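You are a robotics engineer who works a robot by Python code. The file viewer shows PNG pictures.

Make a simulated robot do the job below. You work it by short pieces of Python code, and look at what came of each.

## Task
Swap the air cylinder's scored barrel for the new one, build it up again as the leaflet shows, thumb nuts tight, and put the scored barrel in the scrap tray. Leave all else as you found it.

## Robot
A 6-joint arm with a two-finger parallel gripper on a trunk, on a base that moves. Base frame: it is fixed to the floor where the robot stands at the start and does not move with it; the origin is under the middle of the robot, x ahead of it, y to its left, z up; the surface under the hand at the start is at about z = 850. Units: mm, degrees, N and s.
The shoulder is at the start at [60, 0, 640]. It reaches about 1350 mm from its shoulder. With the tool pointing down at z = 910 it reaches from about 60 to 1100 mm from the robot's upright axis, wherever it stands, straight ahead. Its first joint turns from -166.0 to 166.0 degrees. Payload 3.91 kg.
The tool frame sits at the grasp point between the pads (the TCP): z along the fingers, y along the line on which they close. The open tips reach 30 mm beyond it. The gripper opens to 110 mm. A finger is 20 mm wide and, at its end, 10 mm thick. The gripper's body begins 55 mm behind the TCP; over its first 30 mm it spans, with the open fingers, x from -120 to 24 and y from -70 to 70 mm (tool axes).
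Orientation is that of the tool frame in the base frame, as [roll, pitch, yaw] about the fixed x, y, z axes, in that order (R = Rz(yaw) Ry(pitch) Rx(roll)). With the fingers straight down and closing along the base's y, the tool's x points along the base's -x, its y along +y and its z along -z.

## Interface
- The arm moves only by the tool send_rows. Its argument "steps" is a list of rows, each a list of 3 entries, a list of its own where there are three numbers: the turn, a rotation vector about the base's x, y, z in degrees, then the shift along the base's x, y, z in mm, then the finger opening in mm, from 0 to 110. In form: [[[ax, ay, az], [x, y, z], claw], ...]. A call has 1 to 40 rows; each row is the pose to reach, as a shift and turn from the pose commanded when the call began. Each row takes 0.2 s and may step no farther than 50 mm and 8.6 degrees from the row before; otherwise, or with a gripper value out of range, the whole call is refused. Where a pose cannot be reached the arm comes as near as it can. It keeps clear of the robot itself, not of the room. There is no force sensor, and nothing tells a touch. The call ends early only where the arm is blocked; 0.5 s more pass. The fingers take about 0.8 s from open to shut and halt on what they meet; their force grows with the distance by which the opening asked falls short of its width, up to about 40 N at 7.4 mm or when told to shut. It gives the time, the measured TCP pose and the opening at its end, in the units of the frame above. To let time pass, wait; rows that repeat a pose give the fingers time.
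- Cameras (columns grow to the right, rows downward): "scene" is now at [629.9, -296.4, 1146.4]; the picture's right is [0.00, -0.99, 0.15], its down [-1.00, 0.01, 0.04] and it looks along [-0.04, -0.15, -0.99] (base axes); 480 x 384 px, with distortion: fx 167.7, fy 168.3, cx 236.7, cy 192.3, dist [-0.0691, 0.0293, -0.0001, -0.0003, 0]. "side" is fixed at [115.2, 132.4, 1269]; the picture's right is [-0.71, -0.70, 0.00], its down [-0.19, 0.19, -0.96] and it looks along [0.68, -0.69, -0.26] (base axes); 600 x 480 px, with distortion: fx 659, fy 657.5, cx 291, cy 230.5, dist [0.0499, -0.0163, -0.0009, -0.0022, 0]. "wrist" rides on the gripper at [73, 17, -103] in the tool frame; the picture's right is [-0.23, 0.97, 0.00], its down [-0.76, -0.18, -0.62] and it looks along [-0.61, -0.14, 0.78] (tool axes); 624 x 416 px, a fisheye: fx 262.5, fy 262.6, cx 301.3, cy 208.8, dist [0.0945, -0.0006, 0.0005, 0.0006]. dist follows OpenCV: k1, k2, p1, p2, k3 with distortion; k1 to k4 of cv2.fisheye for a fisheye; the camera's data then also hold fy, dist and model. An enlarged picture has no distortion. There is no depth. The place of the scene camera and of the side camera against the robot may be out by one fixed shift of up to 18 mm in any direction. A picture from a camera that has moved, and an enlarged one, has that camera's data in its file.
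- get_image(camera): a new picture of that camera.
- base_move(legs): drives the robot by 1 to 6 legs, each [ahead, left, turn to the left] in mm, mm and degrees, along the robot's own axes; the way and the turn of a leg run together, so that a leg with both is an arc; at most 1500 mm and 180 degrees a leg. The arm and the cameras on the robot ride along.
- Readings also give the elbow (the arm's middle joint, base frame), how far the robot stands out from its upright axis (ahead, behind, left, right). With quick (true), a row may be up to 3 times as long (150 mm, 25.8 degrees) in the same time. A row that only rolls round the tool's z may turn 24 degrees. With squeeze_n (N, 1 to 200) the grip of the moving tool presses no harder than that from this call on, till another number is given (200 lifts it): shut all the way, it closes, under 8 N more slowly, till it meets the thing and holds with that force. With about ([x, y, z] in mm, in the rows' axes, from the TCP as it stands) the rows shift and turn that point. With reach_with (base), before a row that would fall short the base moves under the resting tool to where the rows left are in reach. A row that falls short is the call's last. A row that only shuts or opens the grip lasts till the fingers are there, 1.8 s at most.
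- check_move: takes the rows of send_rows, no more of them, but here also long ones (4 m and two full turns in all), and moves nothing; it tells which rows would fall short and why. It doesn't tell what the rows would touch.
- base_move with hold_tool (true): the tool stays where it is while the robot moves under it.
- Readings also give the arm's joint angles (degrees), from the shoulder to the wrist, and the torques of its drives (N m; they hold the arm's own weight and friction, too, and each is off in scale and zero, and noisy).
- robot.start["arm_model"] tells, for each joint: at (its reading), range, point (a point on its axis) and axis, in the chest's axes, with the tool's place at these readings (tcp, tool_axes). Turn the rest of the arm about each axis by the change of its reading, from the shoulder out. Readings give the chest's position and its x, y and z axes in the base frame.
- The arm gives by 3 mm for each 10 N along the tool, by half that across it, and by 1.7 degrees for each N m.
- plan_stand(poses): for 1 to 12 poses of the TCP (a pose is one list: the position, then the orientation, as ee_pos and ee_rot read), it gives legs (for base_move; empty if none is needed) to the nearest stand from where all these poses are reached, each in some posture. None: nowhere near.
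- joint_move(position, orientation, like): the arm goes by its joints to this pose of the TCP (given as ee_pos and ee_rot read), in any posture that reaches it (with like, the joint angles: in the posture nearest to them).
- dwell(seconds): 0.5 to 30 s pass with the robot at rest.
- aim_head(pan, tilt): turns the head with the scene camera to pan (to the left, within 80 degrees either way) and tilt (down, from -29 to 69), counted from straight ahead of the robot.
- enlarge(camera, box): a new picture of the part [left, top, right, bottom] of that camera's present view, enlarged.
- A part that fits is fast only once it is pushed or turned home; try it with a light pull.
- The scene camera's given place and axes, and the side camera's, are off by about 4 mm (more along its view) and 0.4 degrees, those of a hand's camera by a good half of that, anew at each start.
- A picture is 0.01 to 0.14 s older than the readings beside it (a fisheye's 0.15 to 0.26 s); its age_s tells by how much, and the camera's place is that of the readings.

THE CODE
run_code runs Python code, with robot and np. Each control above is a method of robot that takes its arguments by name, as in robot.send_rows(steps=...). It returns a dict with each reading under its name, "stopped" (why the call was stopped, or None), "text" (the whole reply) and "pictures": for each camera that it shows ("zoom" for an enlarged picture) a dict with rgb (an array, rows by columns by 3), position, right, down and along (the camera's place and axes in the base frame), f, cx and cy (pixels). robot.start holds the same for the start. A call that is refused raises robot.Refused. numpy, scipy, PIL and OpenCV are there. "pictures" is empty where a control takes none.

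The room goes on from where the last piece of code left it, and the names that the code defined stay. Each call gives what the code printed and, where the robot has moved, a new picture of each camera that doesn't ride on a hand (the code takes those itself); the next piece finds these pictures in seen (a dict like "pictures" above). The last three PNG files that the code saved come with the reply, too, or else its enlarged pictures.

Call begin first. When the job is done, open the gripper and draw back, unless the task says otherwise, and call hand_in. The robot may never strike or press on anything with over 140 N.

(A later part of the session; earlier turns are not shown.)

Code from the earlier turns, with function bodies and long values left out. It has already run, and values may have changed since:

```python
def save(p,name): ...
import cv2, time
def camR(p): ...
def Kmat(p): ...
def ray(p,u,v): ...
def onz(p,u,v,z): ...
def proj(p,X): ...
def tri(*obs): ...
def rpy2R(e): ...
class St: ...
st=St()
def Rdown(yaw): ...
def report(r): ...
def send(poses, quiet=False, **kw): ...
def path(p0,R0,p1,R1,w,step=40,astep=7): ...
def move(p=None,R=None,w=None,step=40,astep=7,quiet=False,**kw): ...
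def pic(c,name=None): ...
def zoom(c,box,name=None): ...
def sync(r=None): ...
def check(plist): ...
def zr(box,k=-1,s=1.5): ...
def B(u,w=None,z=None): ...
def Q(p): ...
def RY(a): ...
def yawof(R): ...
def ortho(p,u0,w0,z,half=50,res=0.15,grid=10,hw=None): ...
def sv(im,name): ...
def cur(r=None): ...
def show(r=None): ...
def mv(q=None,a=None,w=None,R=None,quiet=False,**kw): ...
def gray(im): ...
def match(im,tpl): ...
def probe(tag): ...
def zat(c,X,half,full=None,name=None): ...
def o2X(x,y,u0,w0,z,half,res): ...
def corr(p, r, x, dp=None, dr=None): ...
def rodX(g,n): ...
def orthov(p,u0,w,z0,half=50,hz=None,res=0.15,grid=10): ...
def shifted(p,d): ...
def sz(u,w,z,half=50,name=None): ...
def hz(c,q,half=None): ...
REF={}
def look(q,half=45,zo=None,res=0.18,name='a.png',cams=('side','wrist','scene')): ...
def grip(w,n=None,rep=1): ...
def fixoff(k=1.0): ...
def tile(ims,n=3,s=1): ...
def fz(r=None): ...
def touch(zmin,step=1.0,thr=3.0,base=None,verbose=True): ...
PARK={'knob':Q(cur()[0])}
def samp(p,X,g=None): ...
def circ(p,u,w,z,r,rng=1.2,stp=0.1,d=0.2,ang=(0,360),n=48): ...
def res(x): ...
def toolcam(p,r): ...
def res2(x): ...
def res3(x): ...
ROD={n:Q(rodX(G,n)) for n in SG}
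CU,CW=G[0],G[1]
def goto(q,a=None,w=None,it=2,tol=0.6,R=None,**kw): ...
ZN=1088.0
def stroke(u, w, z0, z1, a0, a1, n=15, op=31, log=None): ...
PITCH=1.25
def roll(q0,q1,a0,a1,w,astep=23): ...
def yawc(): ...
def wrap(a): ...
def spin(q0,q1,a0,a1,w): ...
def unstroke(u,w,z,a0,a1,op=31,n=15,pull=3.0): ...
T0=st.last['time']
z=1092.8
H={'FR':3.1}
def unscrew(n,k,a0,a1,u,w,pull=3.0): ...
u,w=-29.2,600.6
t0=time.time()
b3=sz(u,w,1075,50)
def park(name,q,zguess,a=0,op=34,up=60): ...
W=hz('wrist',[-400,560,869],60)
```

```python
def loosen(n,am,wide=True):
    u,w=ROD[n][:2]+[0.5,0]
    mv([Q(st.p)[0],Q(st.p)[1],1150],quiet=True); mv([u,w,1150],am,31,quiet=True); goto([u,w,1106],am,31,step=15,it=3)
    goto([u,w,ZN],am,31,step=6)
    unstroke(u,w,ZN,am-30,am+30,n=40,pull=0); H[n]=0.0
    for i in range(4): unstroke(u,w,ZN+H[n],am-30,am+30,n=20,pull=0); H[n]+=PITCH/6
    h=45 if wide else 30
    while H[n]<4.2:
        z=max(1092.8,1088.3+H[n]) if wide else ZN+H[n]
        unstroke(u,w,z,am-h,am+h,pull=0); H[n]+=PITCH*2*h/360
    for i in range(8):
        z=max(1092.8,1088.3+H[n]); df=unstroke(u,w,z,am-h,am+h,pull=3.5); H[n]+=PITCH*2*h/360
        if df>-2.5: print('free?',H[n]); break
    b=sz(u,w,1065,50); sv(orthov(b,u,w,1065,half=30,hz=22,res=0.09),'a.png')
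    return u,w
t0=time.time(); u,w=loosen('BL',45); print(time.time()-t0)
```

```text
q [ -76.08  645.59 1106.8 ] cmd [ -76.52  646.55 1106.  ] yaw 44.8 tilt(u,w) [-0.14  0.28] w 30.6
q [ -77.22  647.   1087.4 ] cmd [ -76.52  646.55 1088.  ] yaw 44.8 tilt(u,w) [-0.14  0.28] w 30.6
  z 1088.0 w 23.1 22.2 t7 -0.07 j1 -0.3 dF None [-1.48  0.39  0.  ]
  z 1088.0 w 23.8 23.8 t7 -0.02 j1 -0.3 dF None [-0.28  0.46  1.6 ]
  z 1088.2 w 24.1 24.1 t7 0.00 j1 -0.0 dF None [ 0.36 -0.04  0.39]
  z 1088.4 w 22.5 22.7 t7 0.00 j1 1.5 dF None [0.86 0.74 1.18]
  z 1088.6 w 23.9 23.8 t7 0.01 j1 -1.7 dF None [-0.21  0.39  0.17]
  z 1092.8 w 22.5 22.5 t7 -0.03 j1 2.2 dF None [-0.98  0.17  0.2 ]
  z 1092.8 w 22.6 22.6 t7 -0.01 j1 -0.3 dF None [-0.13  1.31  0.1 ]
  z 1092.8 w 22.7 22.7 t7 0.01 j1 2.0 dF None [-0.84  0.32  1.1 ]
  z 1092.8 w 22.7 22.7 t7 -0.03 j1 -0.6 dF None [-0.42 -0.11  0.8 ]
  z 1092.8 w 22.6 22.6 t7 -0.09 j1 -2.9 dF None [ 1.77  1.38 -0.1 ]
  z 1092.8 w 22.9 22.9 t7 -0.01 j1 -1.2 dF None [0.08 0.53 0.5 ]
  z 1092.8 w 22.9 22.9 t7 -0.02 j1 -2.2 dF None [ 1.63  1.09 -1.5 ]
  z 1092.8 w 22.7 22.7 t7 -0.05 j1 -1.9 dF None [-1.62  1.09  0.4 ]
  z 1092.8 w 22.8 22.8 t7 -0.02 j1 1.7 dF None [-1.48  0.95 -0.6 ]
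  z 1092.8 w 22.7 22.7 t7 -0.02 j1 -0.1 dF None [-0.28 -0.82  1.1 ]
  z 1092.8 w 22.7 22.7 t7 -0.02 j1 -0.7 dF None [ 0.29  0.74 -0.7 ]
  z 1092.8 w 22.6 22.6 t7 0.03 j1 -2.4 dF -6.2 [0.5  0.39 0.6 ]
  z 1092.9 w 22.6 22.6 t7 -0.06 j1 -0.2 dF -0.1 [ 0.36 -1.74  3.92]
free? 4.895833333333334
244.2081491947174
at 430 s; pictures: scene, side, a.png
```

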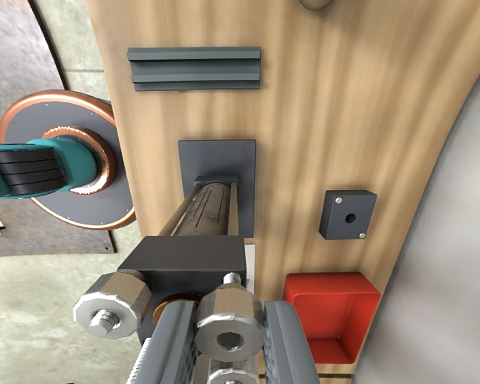

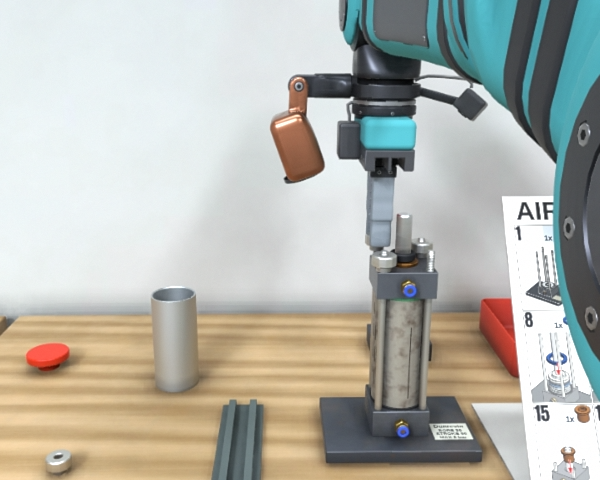

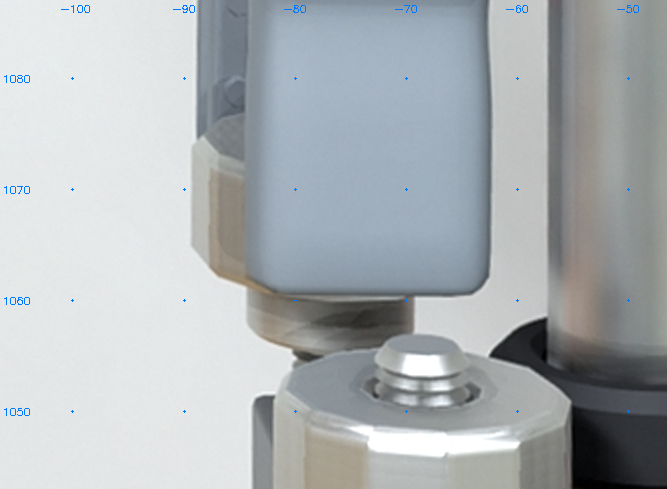

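```python
def liftoff(u,w):
    f0=fz(); 
    for z in (1102,1110,1120):
        mv([u,w,z],None,0,step=3,quiet=True); d=float(np.mean(fz()-f0)); print('lift',z,round(d,1),st.last['width'])
        if d<-6: print('STUCK'); return False
    mv([u,w,1150],quiet=True); return True
if liftoff(u,w) and park('nBL',[-400,605],889):
    W=hz('wrist',[-400,585,869],90); sv(ortho(W,-400,585,869,half=45,res=0.18),'b.png')
    u,w=loosen('FL',-45)
```

```text
lift 1102 -1.3 22.6
lift 1110 0.0 22.6
lift 1120 -1.3 22.6
q [-400.22  603.73  896.2 ] cmd [-400.  605.  896.] yaw -0.1 tilt(u,w) [0.3 0.2] w 22.6
touch [(894.8, 894.3, 0.2), (893.6, 893.0, -0.0), (892.4, 891.6, 0.2), (891.2, 890.6, -0.1), (890.0, 890.5, 0.3), (888.8, 888.7, 1.6), (887.6, 888.7, 3.6)]
nBL [-397.61  604.93  888.7 ]
q [ -75.17  598.85 1107.2 ] cmd [ -75.97  600.05 1106.  ] yaw -44.8 tilt(u,w) [0.42 0.  ] w 30.8
q [ -75.73  599.41 1087.5 ] cmd [ -75.97  600.05 1088.  ] yaw -44.8 tilt(u,w) [0.42 0.  ] w 30.8
  z 1088.0 w 22.9 22.2 t7 -0.17 j1 -0.5 dF None [-0.75 -0.49  1.  ]
  z 1088.0 w 24.0 22.5 t7 -0.16 j1 0.3 dF None [ 0.17 -0.85 -0.1 ]
  z 1088.2 w 24.0 22.2 t7 -0.10 j1 0.5 dF None [0.45 1.27 0.49]
  z 1088.4 w 23.9 22.3 t7 -0.11 j1 0.7 dF None [0.38 0.36 1.78]
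  z 1088.6 w 24.2 22.5 t7 -0.01 j1 1.5 dF None [-0.4   1.13  0.97]
  z 1092.8 w 23.6 23.8 t7 0.04 j1 1.9 dF None [-0.96  0.    1.1 ]
  z 1092.8 w 23.5 23.5 t7 -0.06 j1 1.7 dF None [-0.96  0.99  0.5 ]
  z 1092.8 w 23.8 24.0 t7 0.03 j1 0.1 dF None [-1.03  0.64  0.5 ]
  z 1092.8 w 23.9 23.8 t7 -0.08 j1 -0.7 dF None [-0.19  1.49 -1.2 ]
  z 1092.8 w 23.8 22.7 t7 0.12 j1 1.9 dF None [-0.4  -0.14 -0.1 ]
  z 1092.8 w 22.9 22.9 t7 -0.04 j1 2.3 dF None [ 0.52 -0.07 -0.1 ]
  z 1092.8 w 22.8 22.8 t7 -0.01 j1 3.4 dF None [ 1.02  0.85 -1.3 ]
  z 1092.8 w 22.8 22.8 t7 -0.04 j1 2.0 dF None [-0.82  1.42 -0.7 ]
  z 1092.8 w 22.8 22.8 t7 0.12 j1 2.1 dF None [ 0.31  0.71 -0.3 ]
  z 1092.8 w 22.7 22.7 t7 -0.02 j1 1.0 dF None [-0.04  0.36  0.9 ]
  z 1092.8 w 22.6 22.6 t7 0.04 j1 1.6 dF None [-0.68  0.99  0.6 ]
  z 1092.8 w 22.8 22.8 t7 -0.05 j1 -0.2 dF -4.8 [-1.25  1.27  0.4 ]
  z 1092.9 w 22.8 22.8 t7 -0.03 j1 1.8 dF -7.6 [-0.26  1.13  1.32]
  z 1093.2 w 23.0 23.0 t7 0.11 j1 1.9 dF -2.1 [1.09 1.2  2.9 ]
free? 5.208333333333334
at 561 s; pictures: scene, side, b.png, a.png
```

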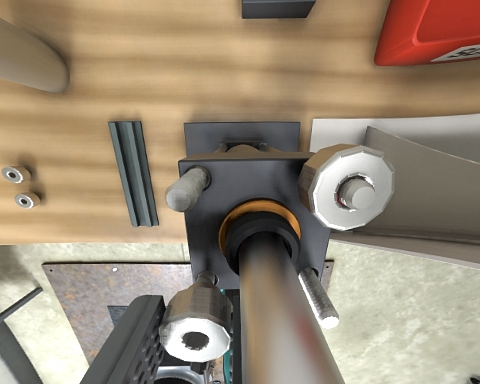

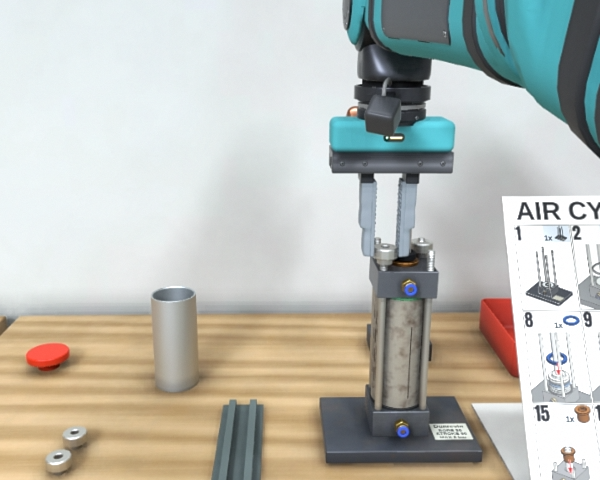

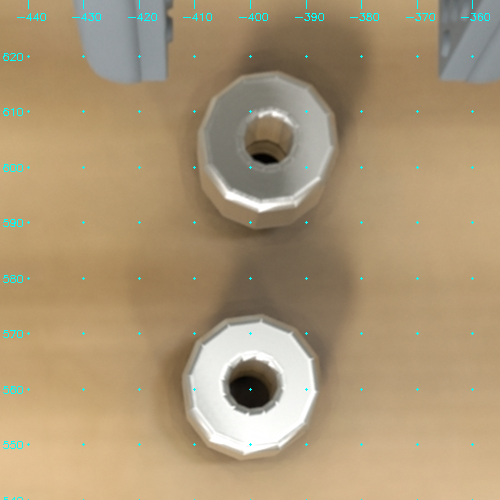

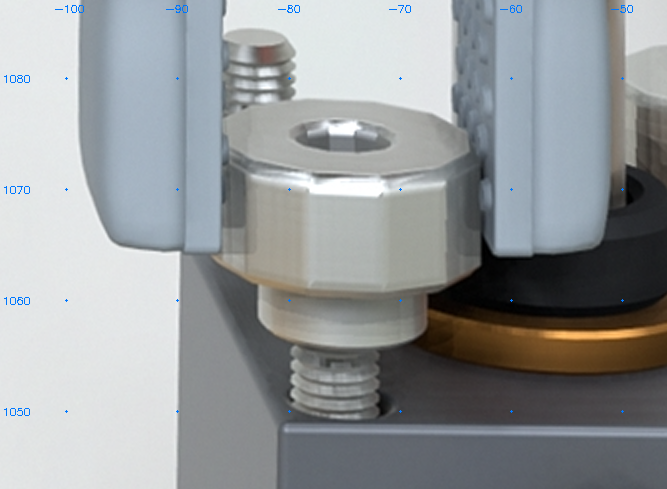

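```python
b0=sz(-54,623,1030,55)
if liftoff(u,w):
    b1=sz(-54,623,1030,55); b2=sz(-54,623,900,60)
    sv(tile([orthov(x_,-54,593.4,1035,half=42,hz=32,res=0.14) for x_ in (REF['mid'],b0,b1)]+[orthov(x_,-54,593.4,895,half=42,hz=32,res=0.14) for x_ in (REF['bot'],b2)]),'a.png')
    park('nFL',[-465,560],889)
```

```text
lift 1102 0.9 23.0
lift 1110 1.8 23.0
lift 1120 1.2 23.0
q [-465.28  559.46  895.5 ] cmd [-465.  560.  896.] yaw -0.1 tilt(u,w) [0.2 0.4] w 23.0
touch [(894.8, 895.1, -0.9), (893.6, 894.2, 0.8), (892.4, 893.3, 0.2), (891.2, 892.8, -0.6), (890.0, 890.9, 0.2), (888.8, 889.4, 0.1), (887.6, 889.6, 1.7), (886.4, 889.6, 5.7)]
nFL [-465.49  560.66  889.6 ]
at 585 s; pictures: scene, side, a.png
```

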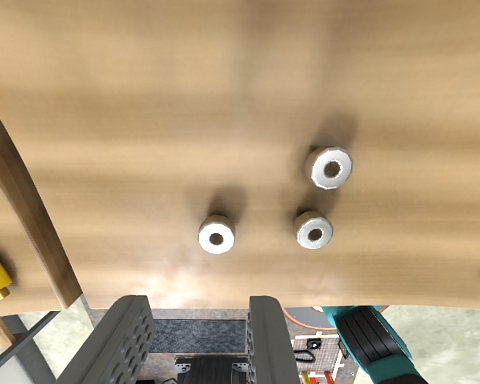

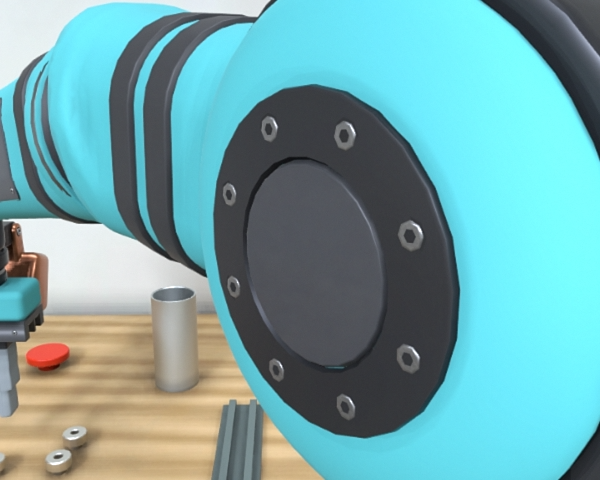

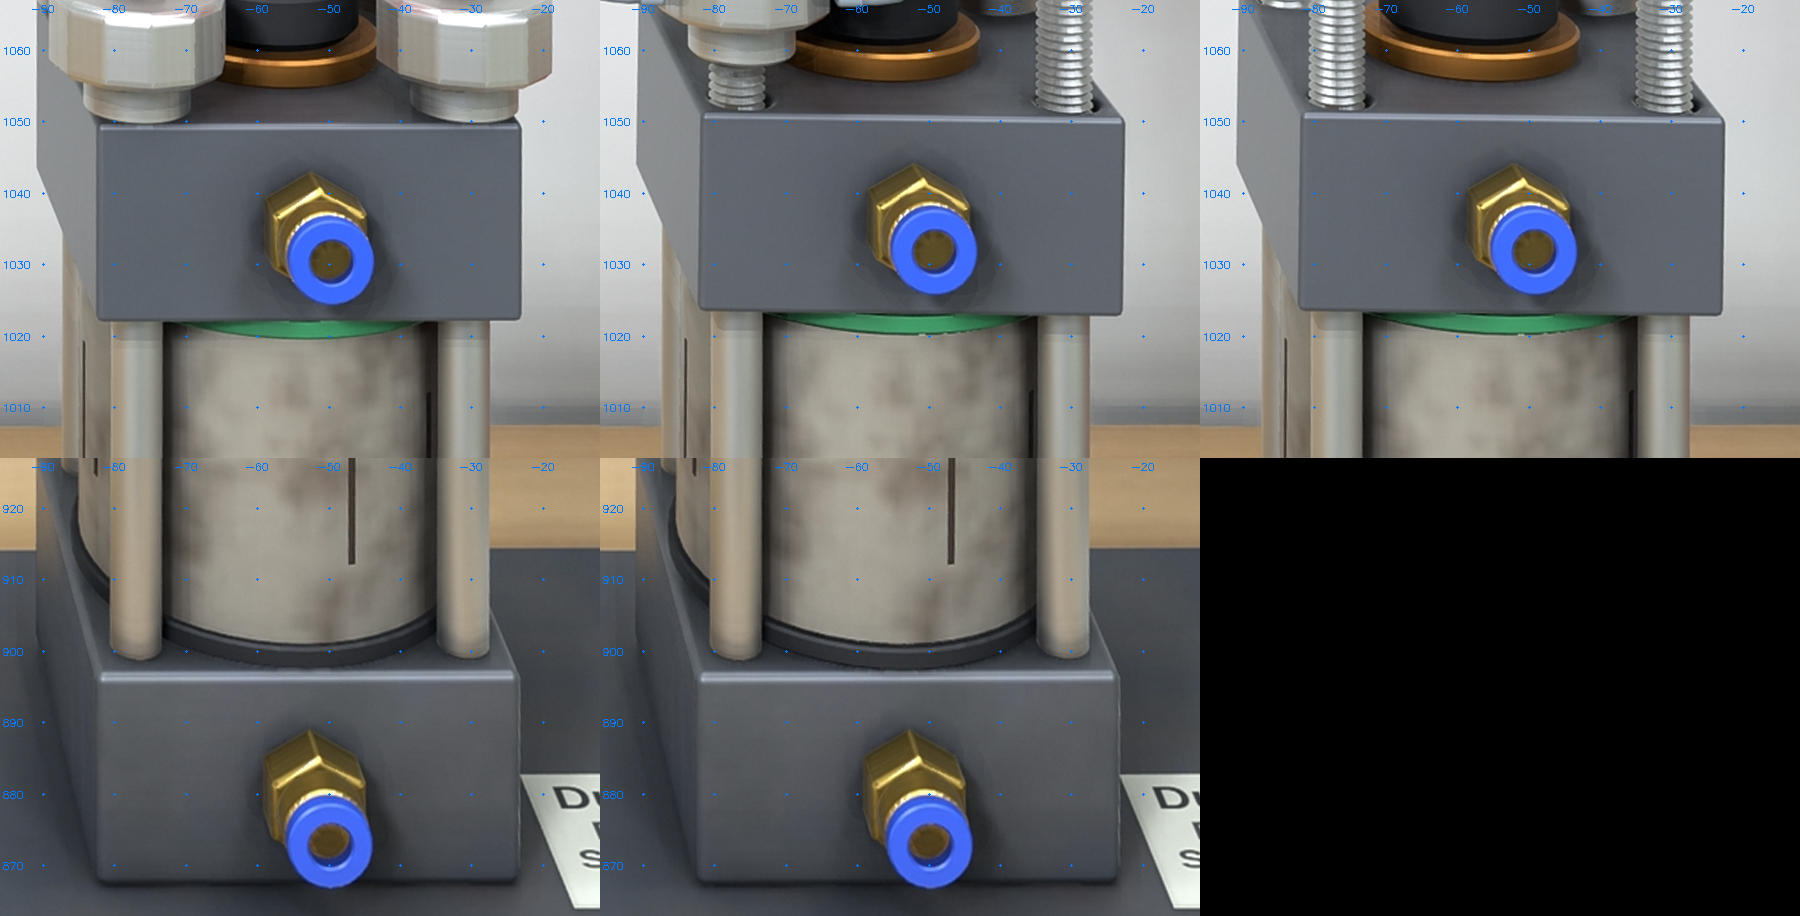

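```python
u,w=loosen('BR',135,wide=False)
```

```text
q [ -29.84  647.99 1106.3 ] cmd [ -30.02  647.09 1106.  ] yaw 134.8 tilt(u,w) [-0.42 -0.14] w 30.7
q [ -30.48  647.21 1087.7 ] cmd [ -30.02  647.09 1088.  ] yaw 134.8 tilt(u,w) [-0.5  -0.21] w 30.7
  z 1088.0 w 22.9 22.4 t7 -0.11 j1 1.0 dF None [ 0.04  2.03 -0.6 ]
  z 1088.0 w 23.5 22.5 t7 -0.12 j1 1.2 dF None [ 0.74  0.9  -0.5 ]
  z 1088.2 w 24.0 23.5 t7 -0.08 j1 1.8 dF None [ 0.32  0.76 -1.61]
  z 1088.4 w 24.0 24.0 t7 -0.03 j1 0.4 dF None [-0.88  0.83 -1.42]
  z 1088.6 w 22.4 22.4 t7 -0.09 j1 2.1 dF None [-0.67  1.61  0.47]
  z 1088.8 w 23.9 22.6 t7 0.02 j1 1.1 dF None [0.67 0.26 0.67]
  z 1089.0 w 24.1 24.0 t7 -0.01 j1 0.4 dF None [-1.52  2.17 -0.84]
  z 1089.2 w 24.3 24.3 t7 -0.12 j1 0.9 dF None [-0.39  1.04  0.15]
  z 1089.5 w 22.4 22.4 t7 0.03 j1 1.2 dF None [-1.8   0.33  0.74]
  z 1089.7 w 24.0 22.6 t7 -0.12 j1 0.7 dF None [ 0.11 -0.44  0.23]
  z 1089.9 w 24.1 22.7 t7 -0.07 j1 2.8 dF None [ 0.39 -0.58 -0.67]
  z 1090.1 w 24.2 23.0 t7 0.12 j1 1.0 dF None [ 0.11 -0.58 -0.28]
  z 1090.3 w 24.3 24.3 t7 0.03 j1 1.1 dF None [-0.1   0.9   0.71]
  z 1090.5 w 23.8 23.7 t7 -0.01 j1 2.6 dF None [-1.38  0.48  0.2 ]
  z 1090.7 w 22.8 22.8 t7 -0.10 j1 0.5 dF None [-0.03  1.25 -0.01]
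  z 1090.9 w 24.0 24.0 t7 -0.12 j1 1.4 dF None [-0.1   1.04 -2.32]
  z 1091.1 w 24.0 24.0 t7 -0.03 j1 0.7 dF None [-0.67  0.19  0.97]
  z 1091.3 w 22.7 22.7 t7 -0.09 j1 0.3 dF None [0.25 0.55 0.87]
  z 1091.5 w 24.0 23.4 t7 0.09 j1 1.2 dF None [-0.46 -0.16  0.56]
  z 1091.8 w 24.1 24.1 t7 -0.01 j1 1.5 dF None [0.96 1.25 0.35]
  z 1092.0 w 23.4 22.7 t7 -0.01 j1 3.8 dF None [0.32 1.18 0.64]
  z 1092.2 w 24.1 23.2 t7 0.00 j1 -1.1 dF None [-0.95  0.05 -0.67]
  z 1092.8 w 24.3 24.3 t7 0.02 j1 0.5 dF -8.0 [ 0.04  0.48 -0.9 ]
  z 1092.9 w 24.0 23.6 t7 0.22 j1 1.3 dF -5.3 [-0.39 -0.37  2.02]
  z 1093.1 w 23.4 22.9 t7 0.04 j1 1.8 dF -6.7 [-0.1  -0.23  0.11]
  z 1093.3 w 24.1 24.1 t7 -0.10 j1 0.7 dF -2.0 [-0.24  0.33  2.2 ]
free? 5.208333333333333
at 733 s; pictures: scene, side, a.png
```

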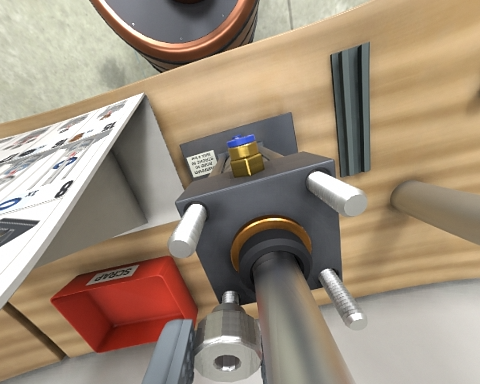

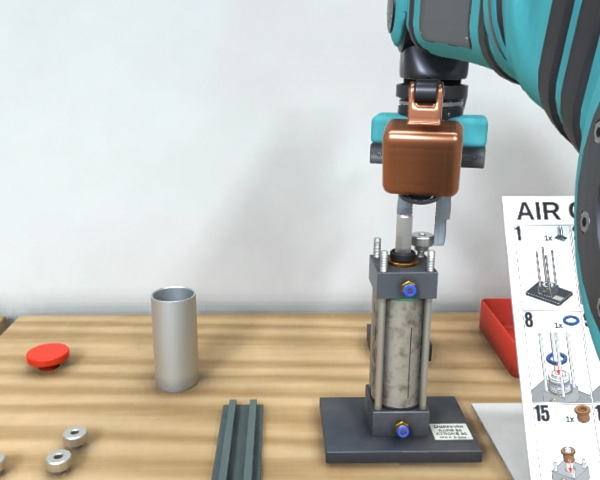

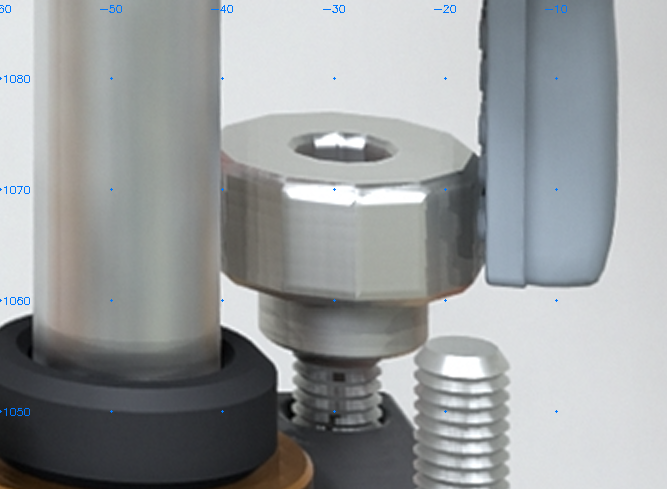

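```python
if liftoff(u,w):
    mv([-150,620,1160],60,quiet=True)
    park('nBR',[-465,605],889)
    mv([-465,605,1150],0,quiet=True); mv([CU,CW,1150],0,38,quiet=True); goto([CU,CW-1,1110],0,38,it=3,step=15)
    REF['nonuts']=sz(-54,623,1055,55)
    goto([CU,CW-1,1085.5],0,38,it=3,step=6)
    L=look([CU,CW,1058],zo=1062,half=35,res=0.14)
```

```text
lift 1102 1.0 24.1
lift 1110 0.8 24.1
lift 1120 0.5 24.1
q [-464.71  605.42  894.1 ] cmd [-465.  605.  896.] yaw 0.1 tilt(u,w) [0.2 0.1] w 24.1
touch [(894.8, 894.3, 0.4), (893.6, 893.9, 0.2), (892.4, 893.3, 0.6), (891.2, 891.8, 0.1), (890.0, 891.3, 0.4), (888.8, 890.1, -0.6), (887.6, 889.6, -0.0), (886.4, 888.9, -0.3), (885.2, 888.9, 3.1)]
nBR [-464.29  604.15  888.9 ]
q [ -54.45  624.8  1110.  ] cmd [ -53.49  622.57 1110.  ] yaw 0.1 tilt(u,w) [0.1 0. ] w 38.3
q [ -53.39  622.75 1085.6 ] cmd [ -53.49  622.57 1085.5 ] yaw 0.1 tilt(u,w) [0.1 0. ] w 38.3
at 763 s; pictures: scene, side, a.png
```

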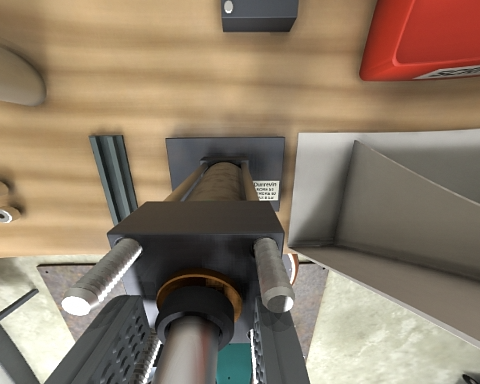

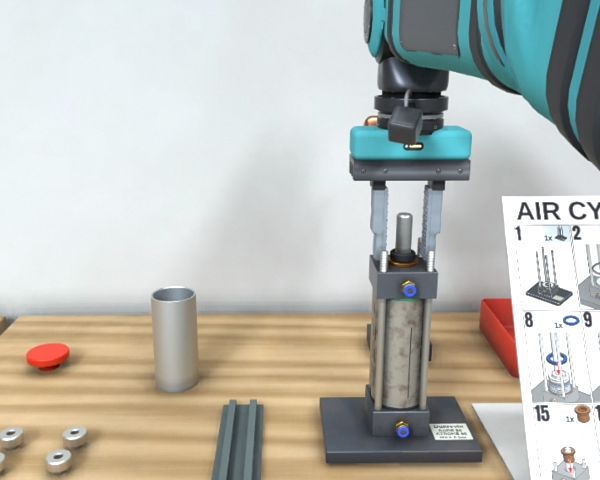

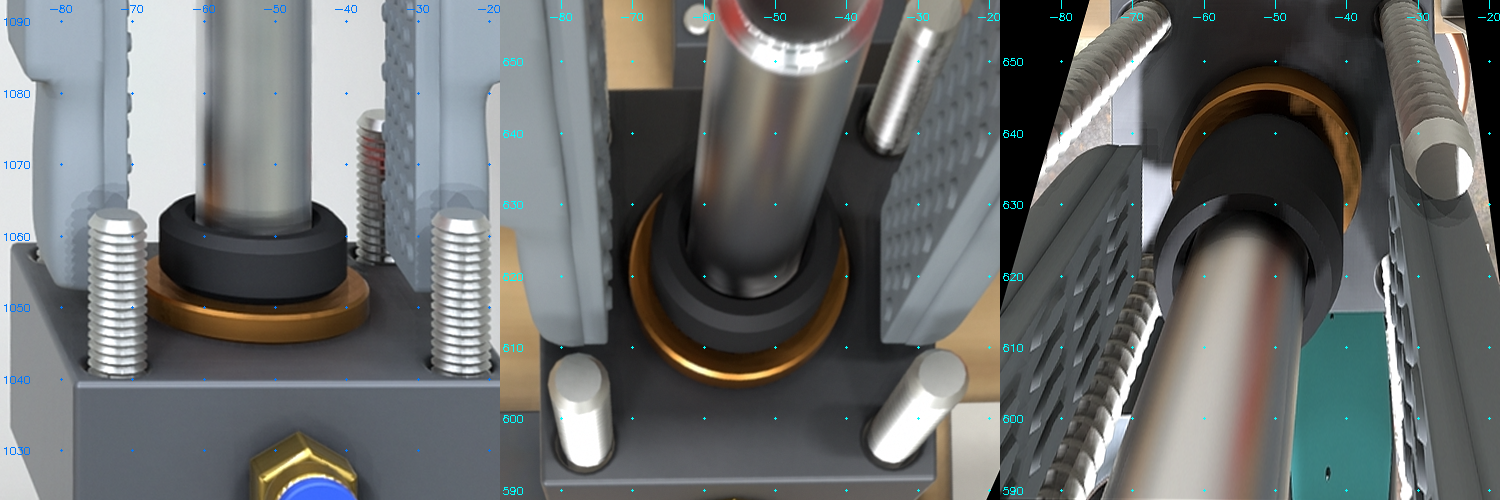

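```python
def pullup(zs,lim=12,step=3):
    f0=fz(); q=Q(st.p); log=[]
    for z in zs:
        mv([q[0],q[1],z],None,step=step,quiet=True); d=float(np.mean(fz()-f0)); log.append((z,st.last['ee_pos'][2],round(d,1),st.last['width']))
        if d<-lim: print('STUCK',log); return False
    print(log); return True
mv([CU-0.6,CW-1,1085.3],0,38)
grip(0,12)
ok=pullup([1088,1092,1100])
L=look([CU,CW,1065],half=35,res=0.14,cams=('side',))
```

```text
q [ -54.52  622.47 1086.7 ] cmd [ -54.09  622.57 1085.3 ] yaw 0.1 tilt(u,w) [0.1 0. ] w 38.3
q [ -54.66  622.75 1086.6 ] cmd [ -54.09  622.57 1085.3 ] yaw 0.1 tilt(u,w) [0.1 0.2] w 25.4
[(1088, 1088.7, -0.5, 25.4), (1092, 1094.1, -0.0, 25.4), (1100, 1100.5, 0.2, 25.4)]
at 768 s; pictures: scene, side, a.png
```

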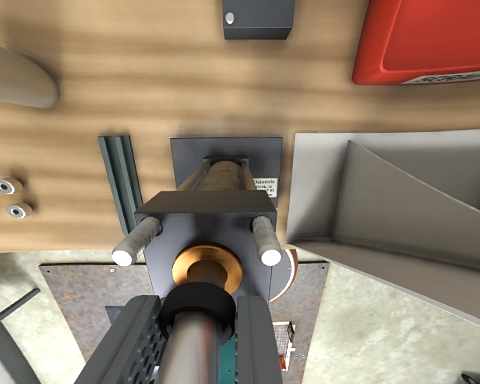

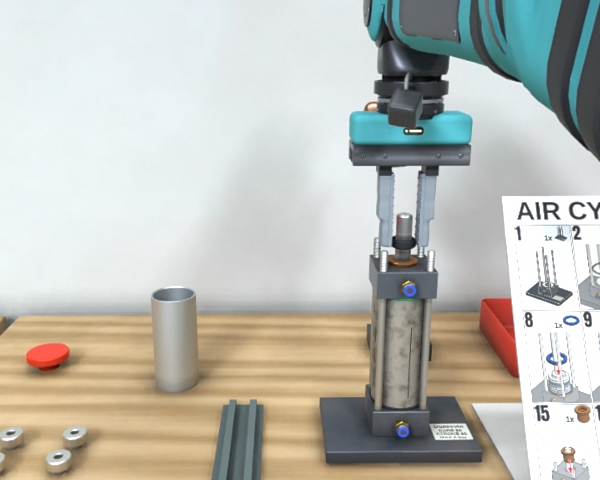

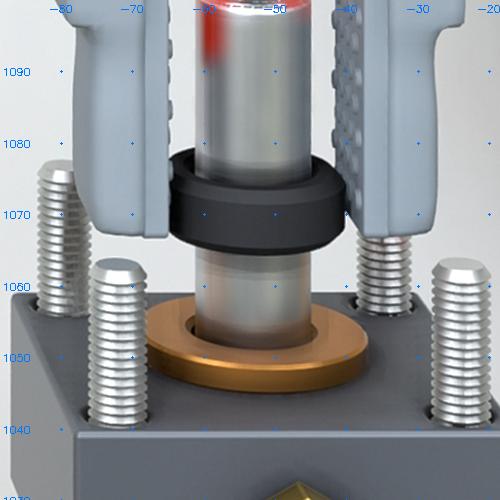

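```python
if pullup([1115,1130,1145],step=4):
    mv([CU,CW,1160],quiet=True)
    park('wiper',[-530,560],883.5,op=38)
    W=hz('wrist',[-530,560,860],60); sv(ortho(W,-530,560,860,half=25,res=0.1),'b.png')
    mv([-530,560,1150],0,quiet=True); mv([CU,CW,1150],0,42,quiet=True); goto([CU-0.5,CW-1,1110],0,42,it=3,step=15)
    goto([CU-0.5,CW-1,1084],0,42,it=3,step=6)
    touch(1076,0.7,thr=2.5)
    L=look([CU,CW,1055],zo=1053.5,half=30,res=0.12)
```

```text
[(1115, 1115.6, -0.4, 25.4), (1130, 1132.1, 0.1, 25.4), (1145, 1145.2, -0.4, 25.4)]
q [-530.9   560.17  890.8 ] cmd [-530.   560.   890.5] yaw 0.1 tilt(u,w) [0.1 0.2] w 25.4
touch [(889.3, 889.4, 0.5), (888.1, 888.8, -0.1), (886.9, 887.7, -0.1), (885.7, 887.8, -0.1), (884.5, 886.2, -0.1), (883.3, 885.3, 0.3), (882.1, 884.1, 0.2), (880.9, 883.5, 0.3), (879.7, 881.8, 1.5), (878.5, 881.8, 2.9)]
wiper [-531.39  558.97  881.8 ]
q [ -52.18  622.11 1108.2 ] cmd [ -53.99  622.57 1110.  ] yaw 0.1 tilt(u,w) [0.2 0.1] w 42.0
q [ -54.09  623.03 1082.  ] cmd [ -53.99  622.57 1084.  ] yaw 0.1 tilt(u,w) [0.2 0.1] w 42.0
touch [(1083.3, 1081.6, 0.6), (1082.6, 1082.9, 0.0), (1081.9, 1080.9, 0.3), (1081.2, 1080.5, -0.2), (1080.5, 1080.1, -0.4), (1079.8, 1079.9, 3.1)]
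at 801 s; pictures: scene, side, b.png, a.png
```

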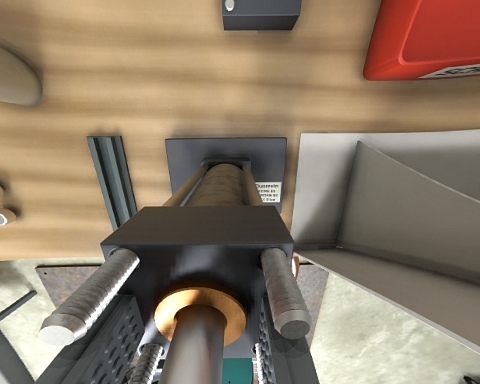

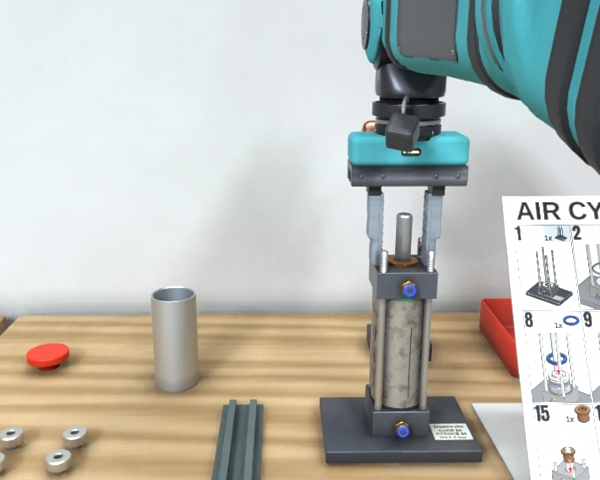

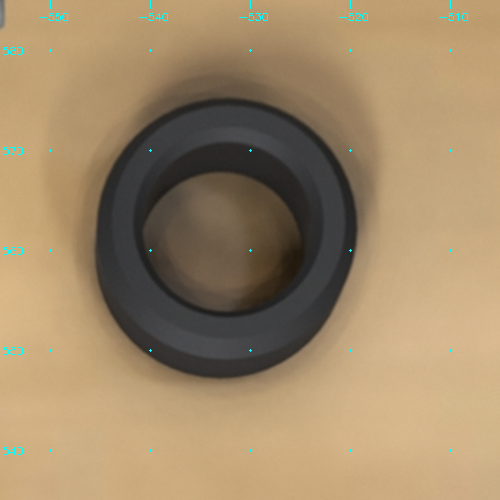

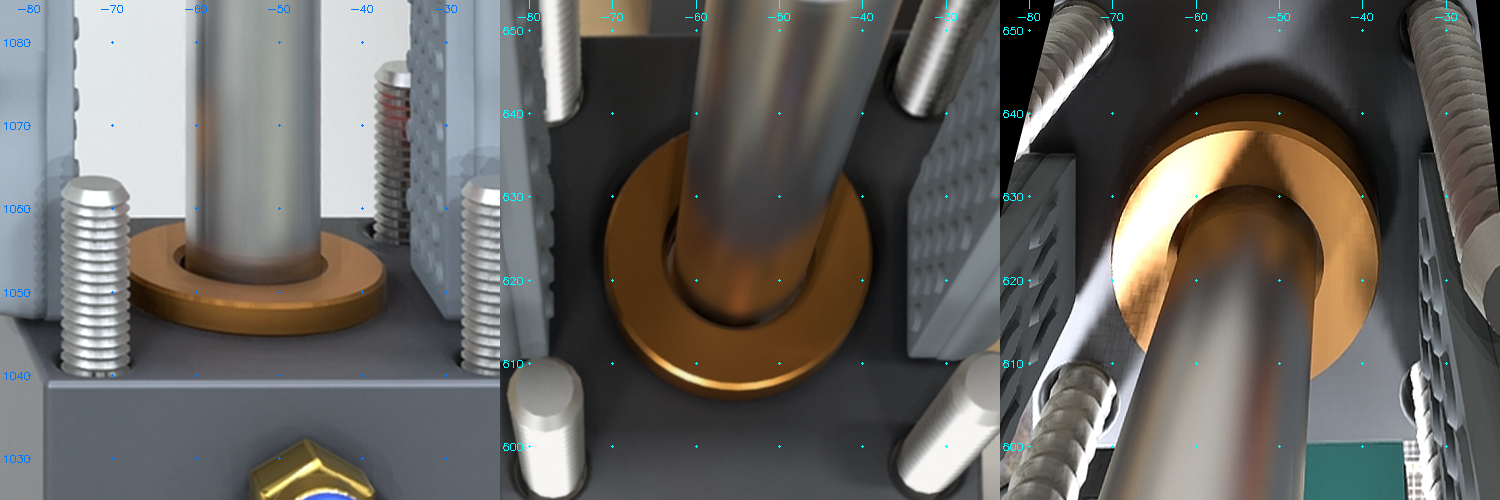

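```python
mv(Q(st.p)+[-0.3,0,0.9],0,42)
grip(0,18)
ok=pullup([1083,1087,1095,1108],step=2)
L=look([CU,CW,1068],half=35,res=0.14,cams=('side',))
```

```text
q [ -55.15  621.69 1079.9 ] cmd [ -54.29  622.57 1080.7 ] yaw 0.1 tilt(u,w) [0.1 0.2] w 42.0
q [ -54.66  621.62 1080.2 ] cmd [ -54.29  622.57 1080.7 ] yaw -0.0 tilt(u,w) [ 0.2 -0. ] w 31.0
[(1083, 1080.7, -0.9, 31.0), (1087, 1084.7, -1.5, 31.0), (1095, 1093.2, -2.4, 31.0), (1108, 1106.4, -1.3, 31.0)]
at 808 s; pictures: scene, side, a.png
```

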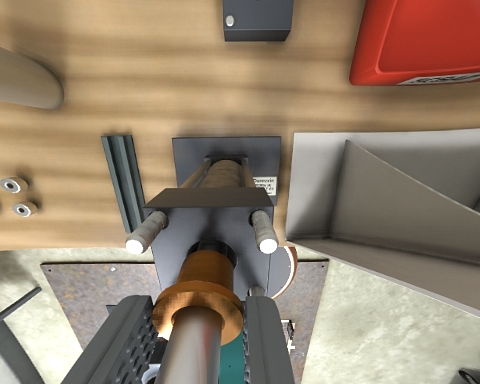

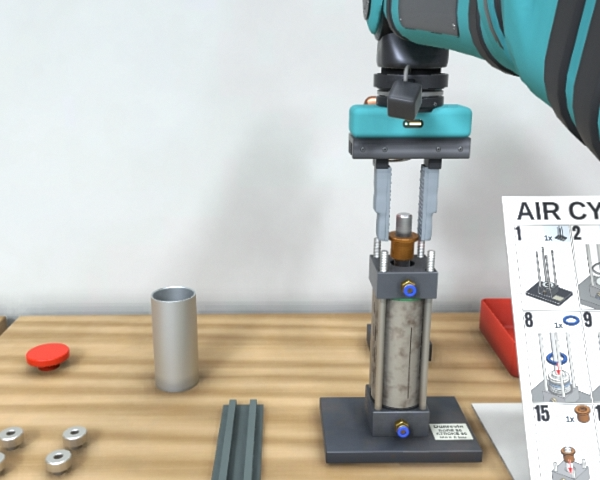

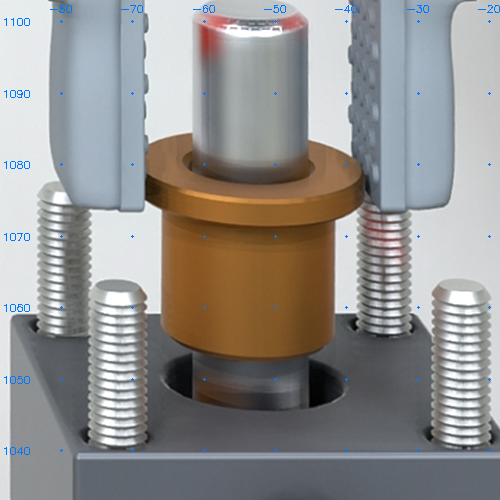

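```python
if pullup([1125,1140,1160],step=4):
    L=look([CU,CW,1120],half=35,res=0.14,cams=('side',),name='c.png')
    mv([CU,CW,1175],quiet=True); mv([-530,610,1175],quiet=True)
    park('bush',[-530,610],899.5,op=44)
    W=hz('wrist',[-530,610,873],60); sv(ortho(W,-530,610,873,half=25,res=0.1),'b.png')
    mv([-530,610,1150],0,quiet=True); mv([CU,CW,1150],0,74,quiet=True); goto([CU-0.3,CW-1,1110],0,74,it=3,step=15)
    goto([CU-0.3,CW-1,1059],0,74,it=3,step=8)
    L=look([CU,CW,1045],zo=1050,half=50,res=0.18)
```

```text
[(1125, 1124.9, 0.4, 31.0), (1140, 1139.2, -0.9, 31.0), (1160, 1159.4, -0.2, 31.0)]
q [-530.54  609.46  906.1 ] cmd [-530.   610.   906.5] yaw -0.0 tilt(u,w) [ 0.2 -0. ] w 31.0
touch [(905.3, 905.6, 0.4), (904.1, 903.1, 0.5), (902.9, 902.4, -0.4), (901.7, 900.9, 0.1), (900.5, 901.0, 3.3)]
bush [-530.26  610.02  901.  ]
q [ -53.74  622.68 1109.8 ] cmd [ -53.79  622.57 1110.  ] yaw 0.1 tilt(u,w) [0.2 0.4] w 73.9
q [ -53.32  622.4  1058.4 ] cmd [ -53.79  622.57 1059.  ] yaw 0.1 tilt(u,w) [0.2 0.4] w 73.9
at 835 s; pictures: scene, side, c.png, b.png, a.png
```

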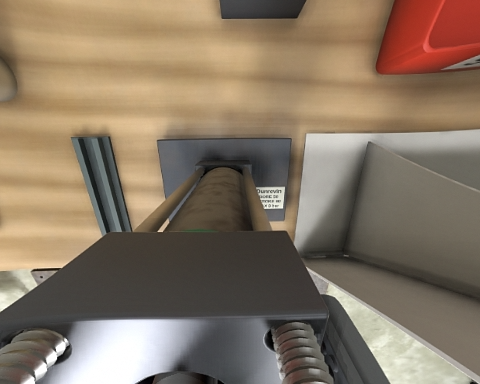

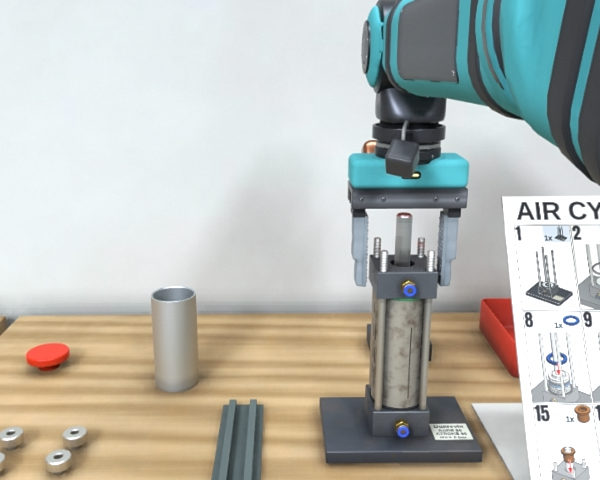

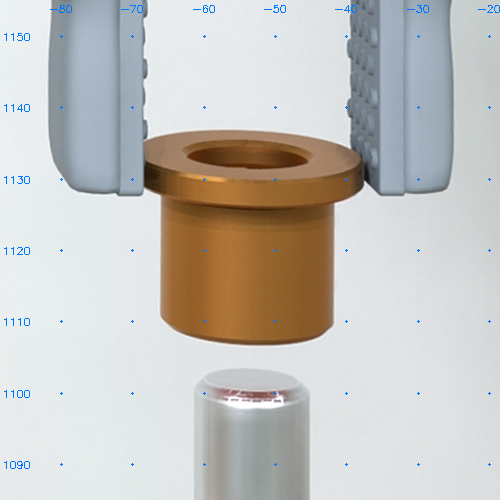

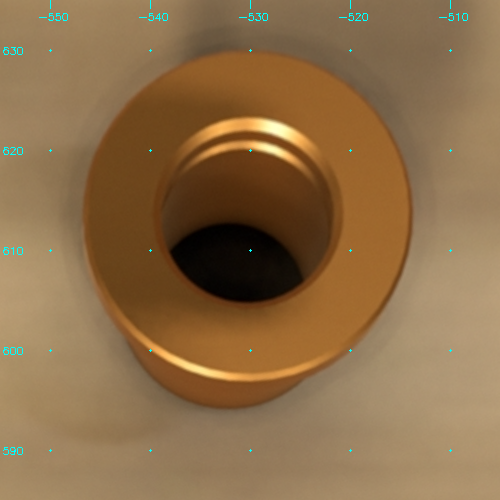

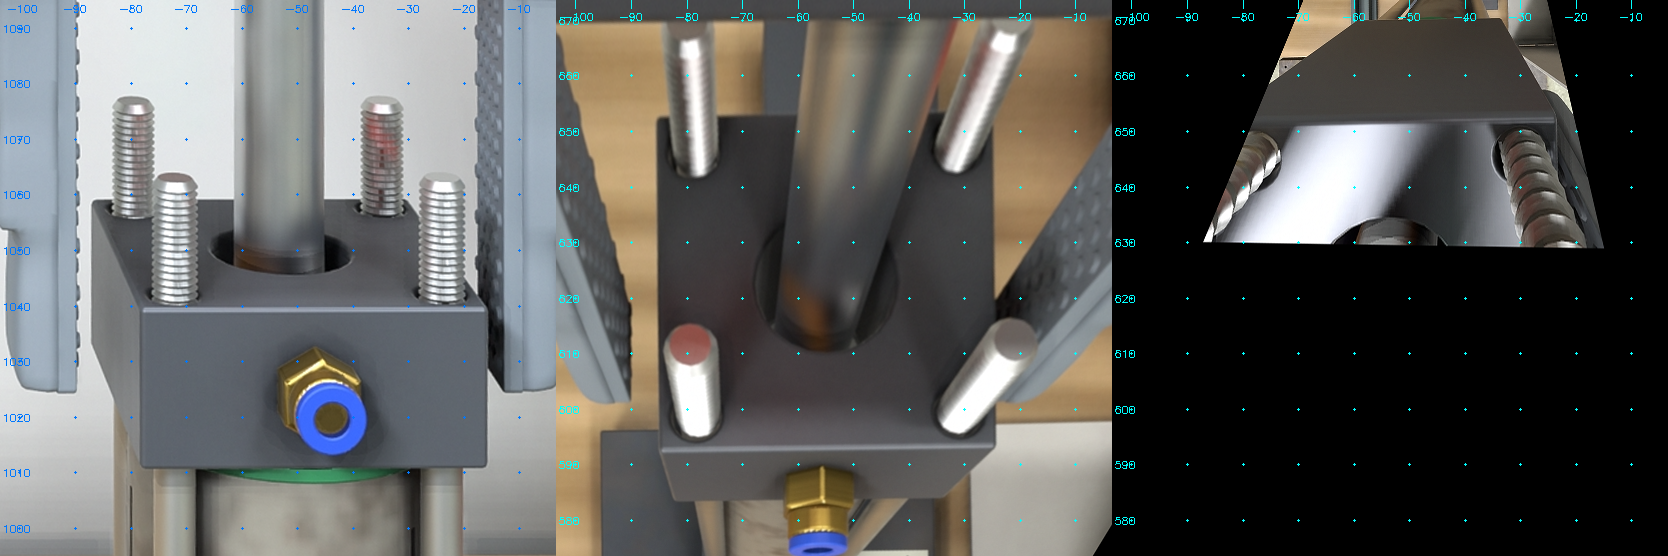

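```python
mv([CU-0.8,CW-1,1060],0.6,74)
grip(0,25); CAPG=cur(); 
ok=pullup([1063,1068,1076,1088],step=2,lim=14)
L=look([CU,CW,1045],half=45,res=0.14,cams=('side',))
```

```text
q [ -54.87  622.96 1060.  ] cmd [ -54.29  622.57 1060.  ] yaw 0.5 tilt(u,w) [0.2 0.3] w 73.9
q [ -53.6   623.67 1059.3 ] cmd [ -54.29  622.57 1060.  ] yaw 0.5 tilt(u,w) [0.3 0.2] w 59.9
[(1063, 1061.0, -1.2, 59.5), (1068, 1067.7, -1.4, 59.5), (1076, 1075.4, -2.1, 59.5), (1088, 1087.7, -1.7, 59.5)]
at 841 s; pictures: scene, side, a.png
```

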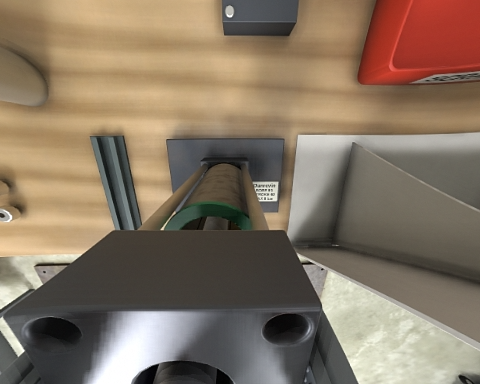

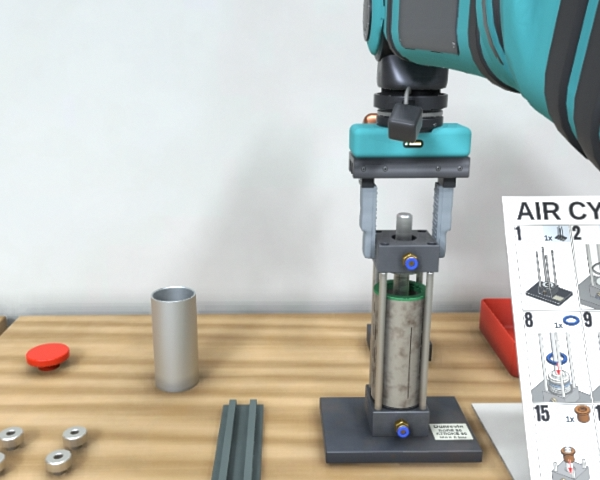

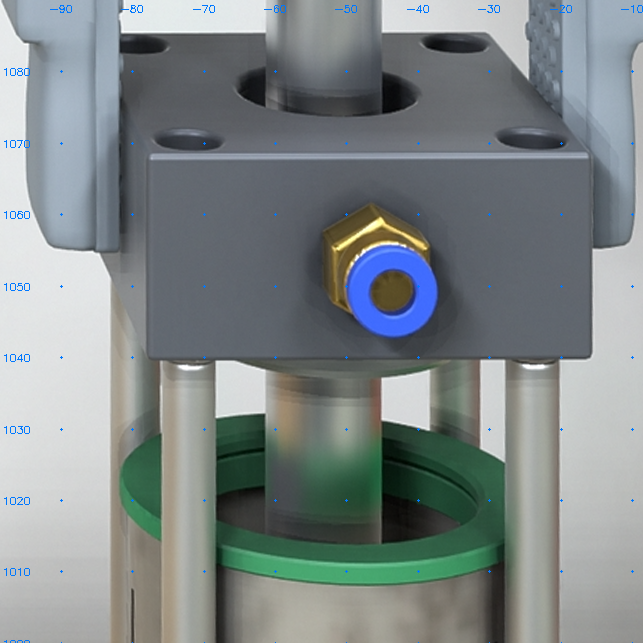

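```python
ok=pullup([1100,1111],step=3)
REFCAP=look([CU,CW,1070.3],half=45,res=0.16,name='b.png'); REFCAP['r']=st.last
ok=pullup([1130,1160,1200],step=6)
L=look([CU,CW,1160],half=45,res=0.14,cams=('side',))
```

```text
[(1100, 1099.7, 0.9, 59.5), (1111, 1112.1, 1.5, 59.5)]
[(1130, 1131.5, -0.7, 59.5), (1160, 1160.1, -0.5, 59.5), (1200, 1201.4, -1.1, 59.5)]
at 848 s; pictures: scene, side, b.png, a.png
```

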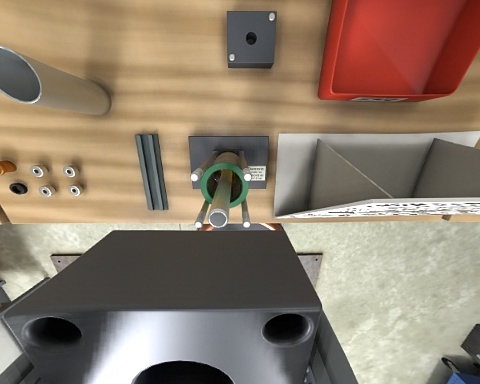

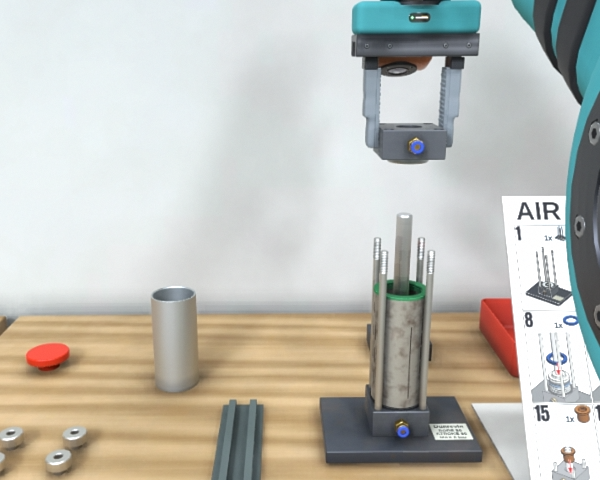

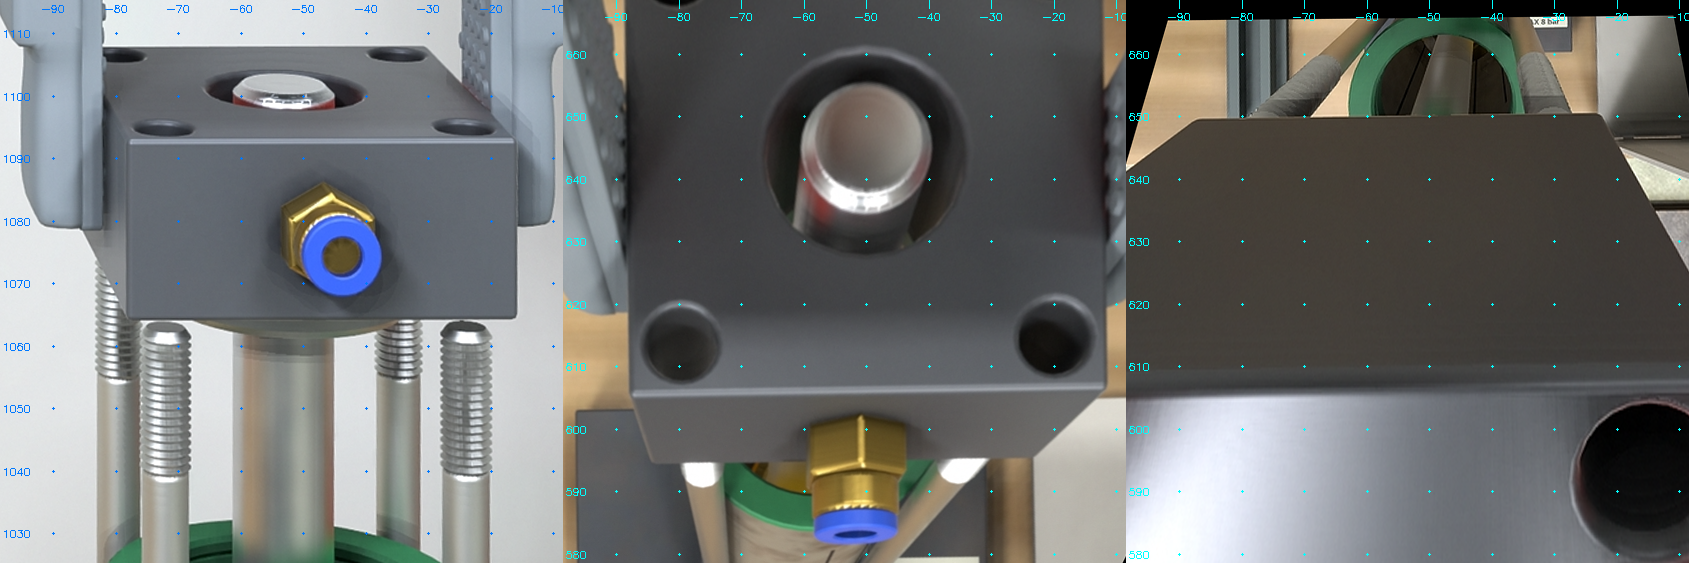

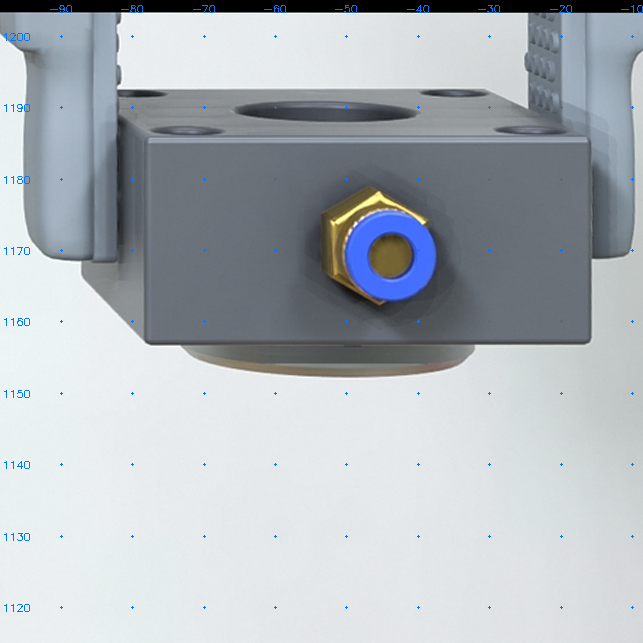

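```python
mv([-450,700,1200],0.6,quiet=True)
park('cap',[-450,700],894,a=0.6,op=74)
W=hz('wrist',[-450,700,884],100); sv(ortho(W,-450,700,884,half=45,res=0.15),'b.png')
mv([-450,700,1150],0,quiet=True); mv([CU,CW,1150],0,66,quiet=True); goto([CU-0.3,CW-1,1110],0,66,it=3,step=15)
goto([CU-0.3,CW-1,1060],0,66,it=3,step=8)
L=look([CU,CW,1025],zo=1023,half=45,res=0.16)
REF['seal']=L['side']
p=sz(CU,CW,1105,50); sv(orthov(p,CU,CW,1105,half=45,hz=25,res=0.12),'c.png')
```

```text
q [-450.43  700.32  900.8 ] cmd [-450.  700.  901.] yaw 0.5 tilt(u,w) [0.2 0.2] w 59.5
touch [(899.8, 899.6, 0.9), (898.6, 899.6, 0.3), (897.4, 897.1, -0.4), (896.2, 896.1, 0.8), (895.0, 895.7, 0.2), (893.8, 894.0, 0.2), (892.6, 894.6, 2.4), (891.4, 894.6, 5.5)]
cap [-448.31  699.47  894.6 ]
q [ -52.11  622.61 1110.  ] cmd [ -53.79  622.57 1110.  ] yaw -0.0 tilt(u,w) [0.4 0.4] w 65.5
q [ -53.95  623.46 1060.8 ] cmd [ -53.79  622.57 1060.  ] yaw 0.1 tilt(u,w) [0.3 0.3] w 65.5
at 873 s; pictures: scene, side, b.png, a.png, c.png
```

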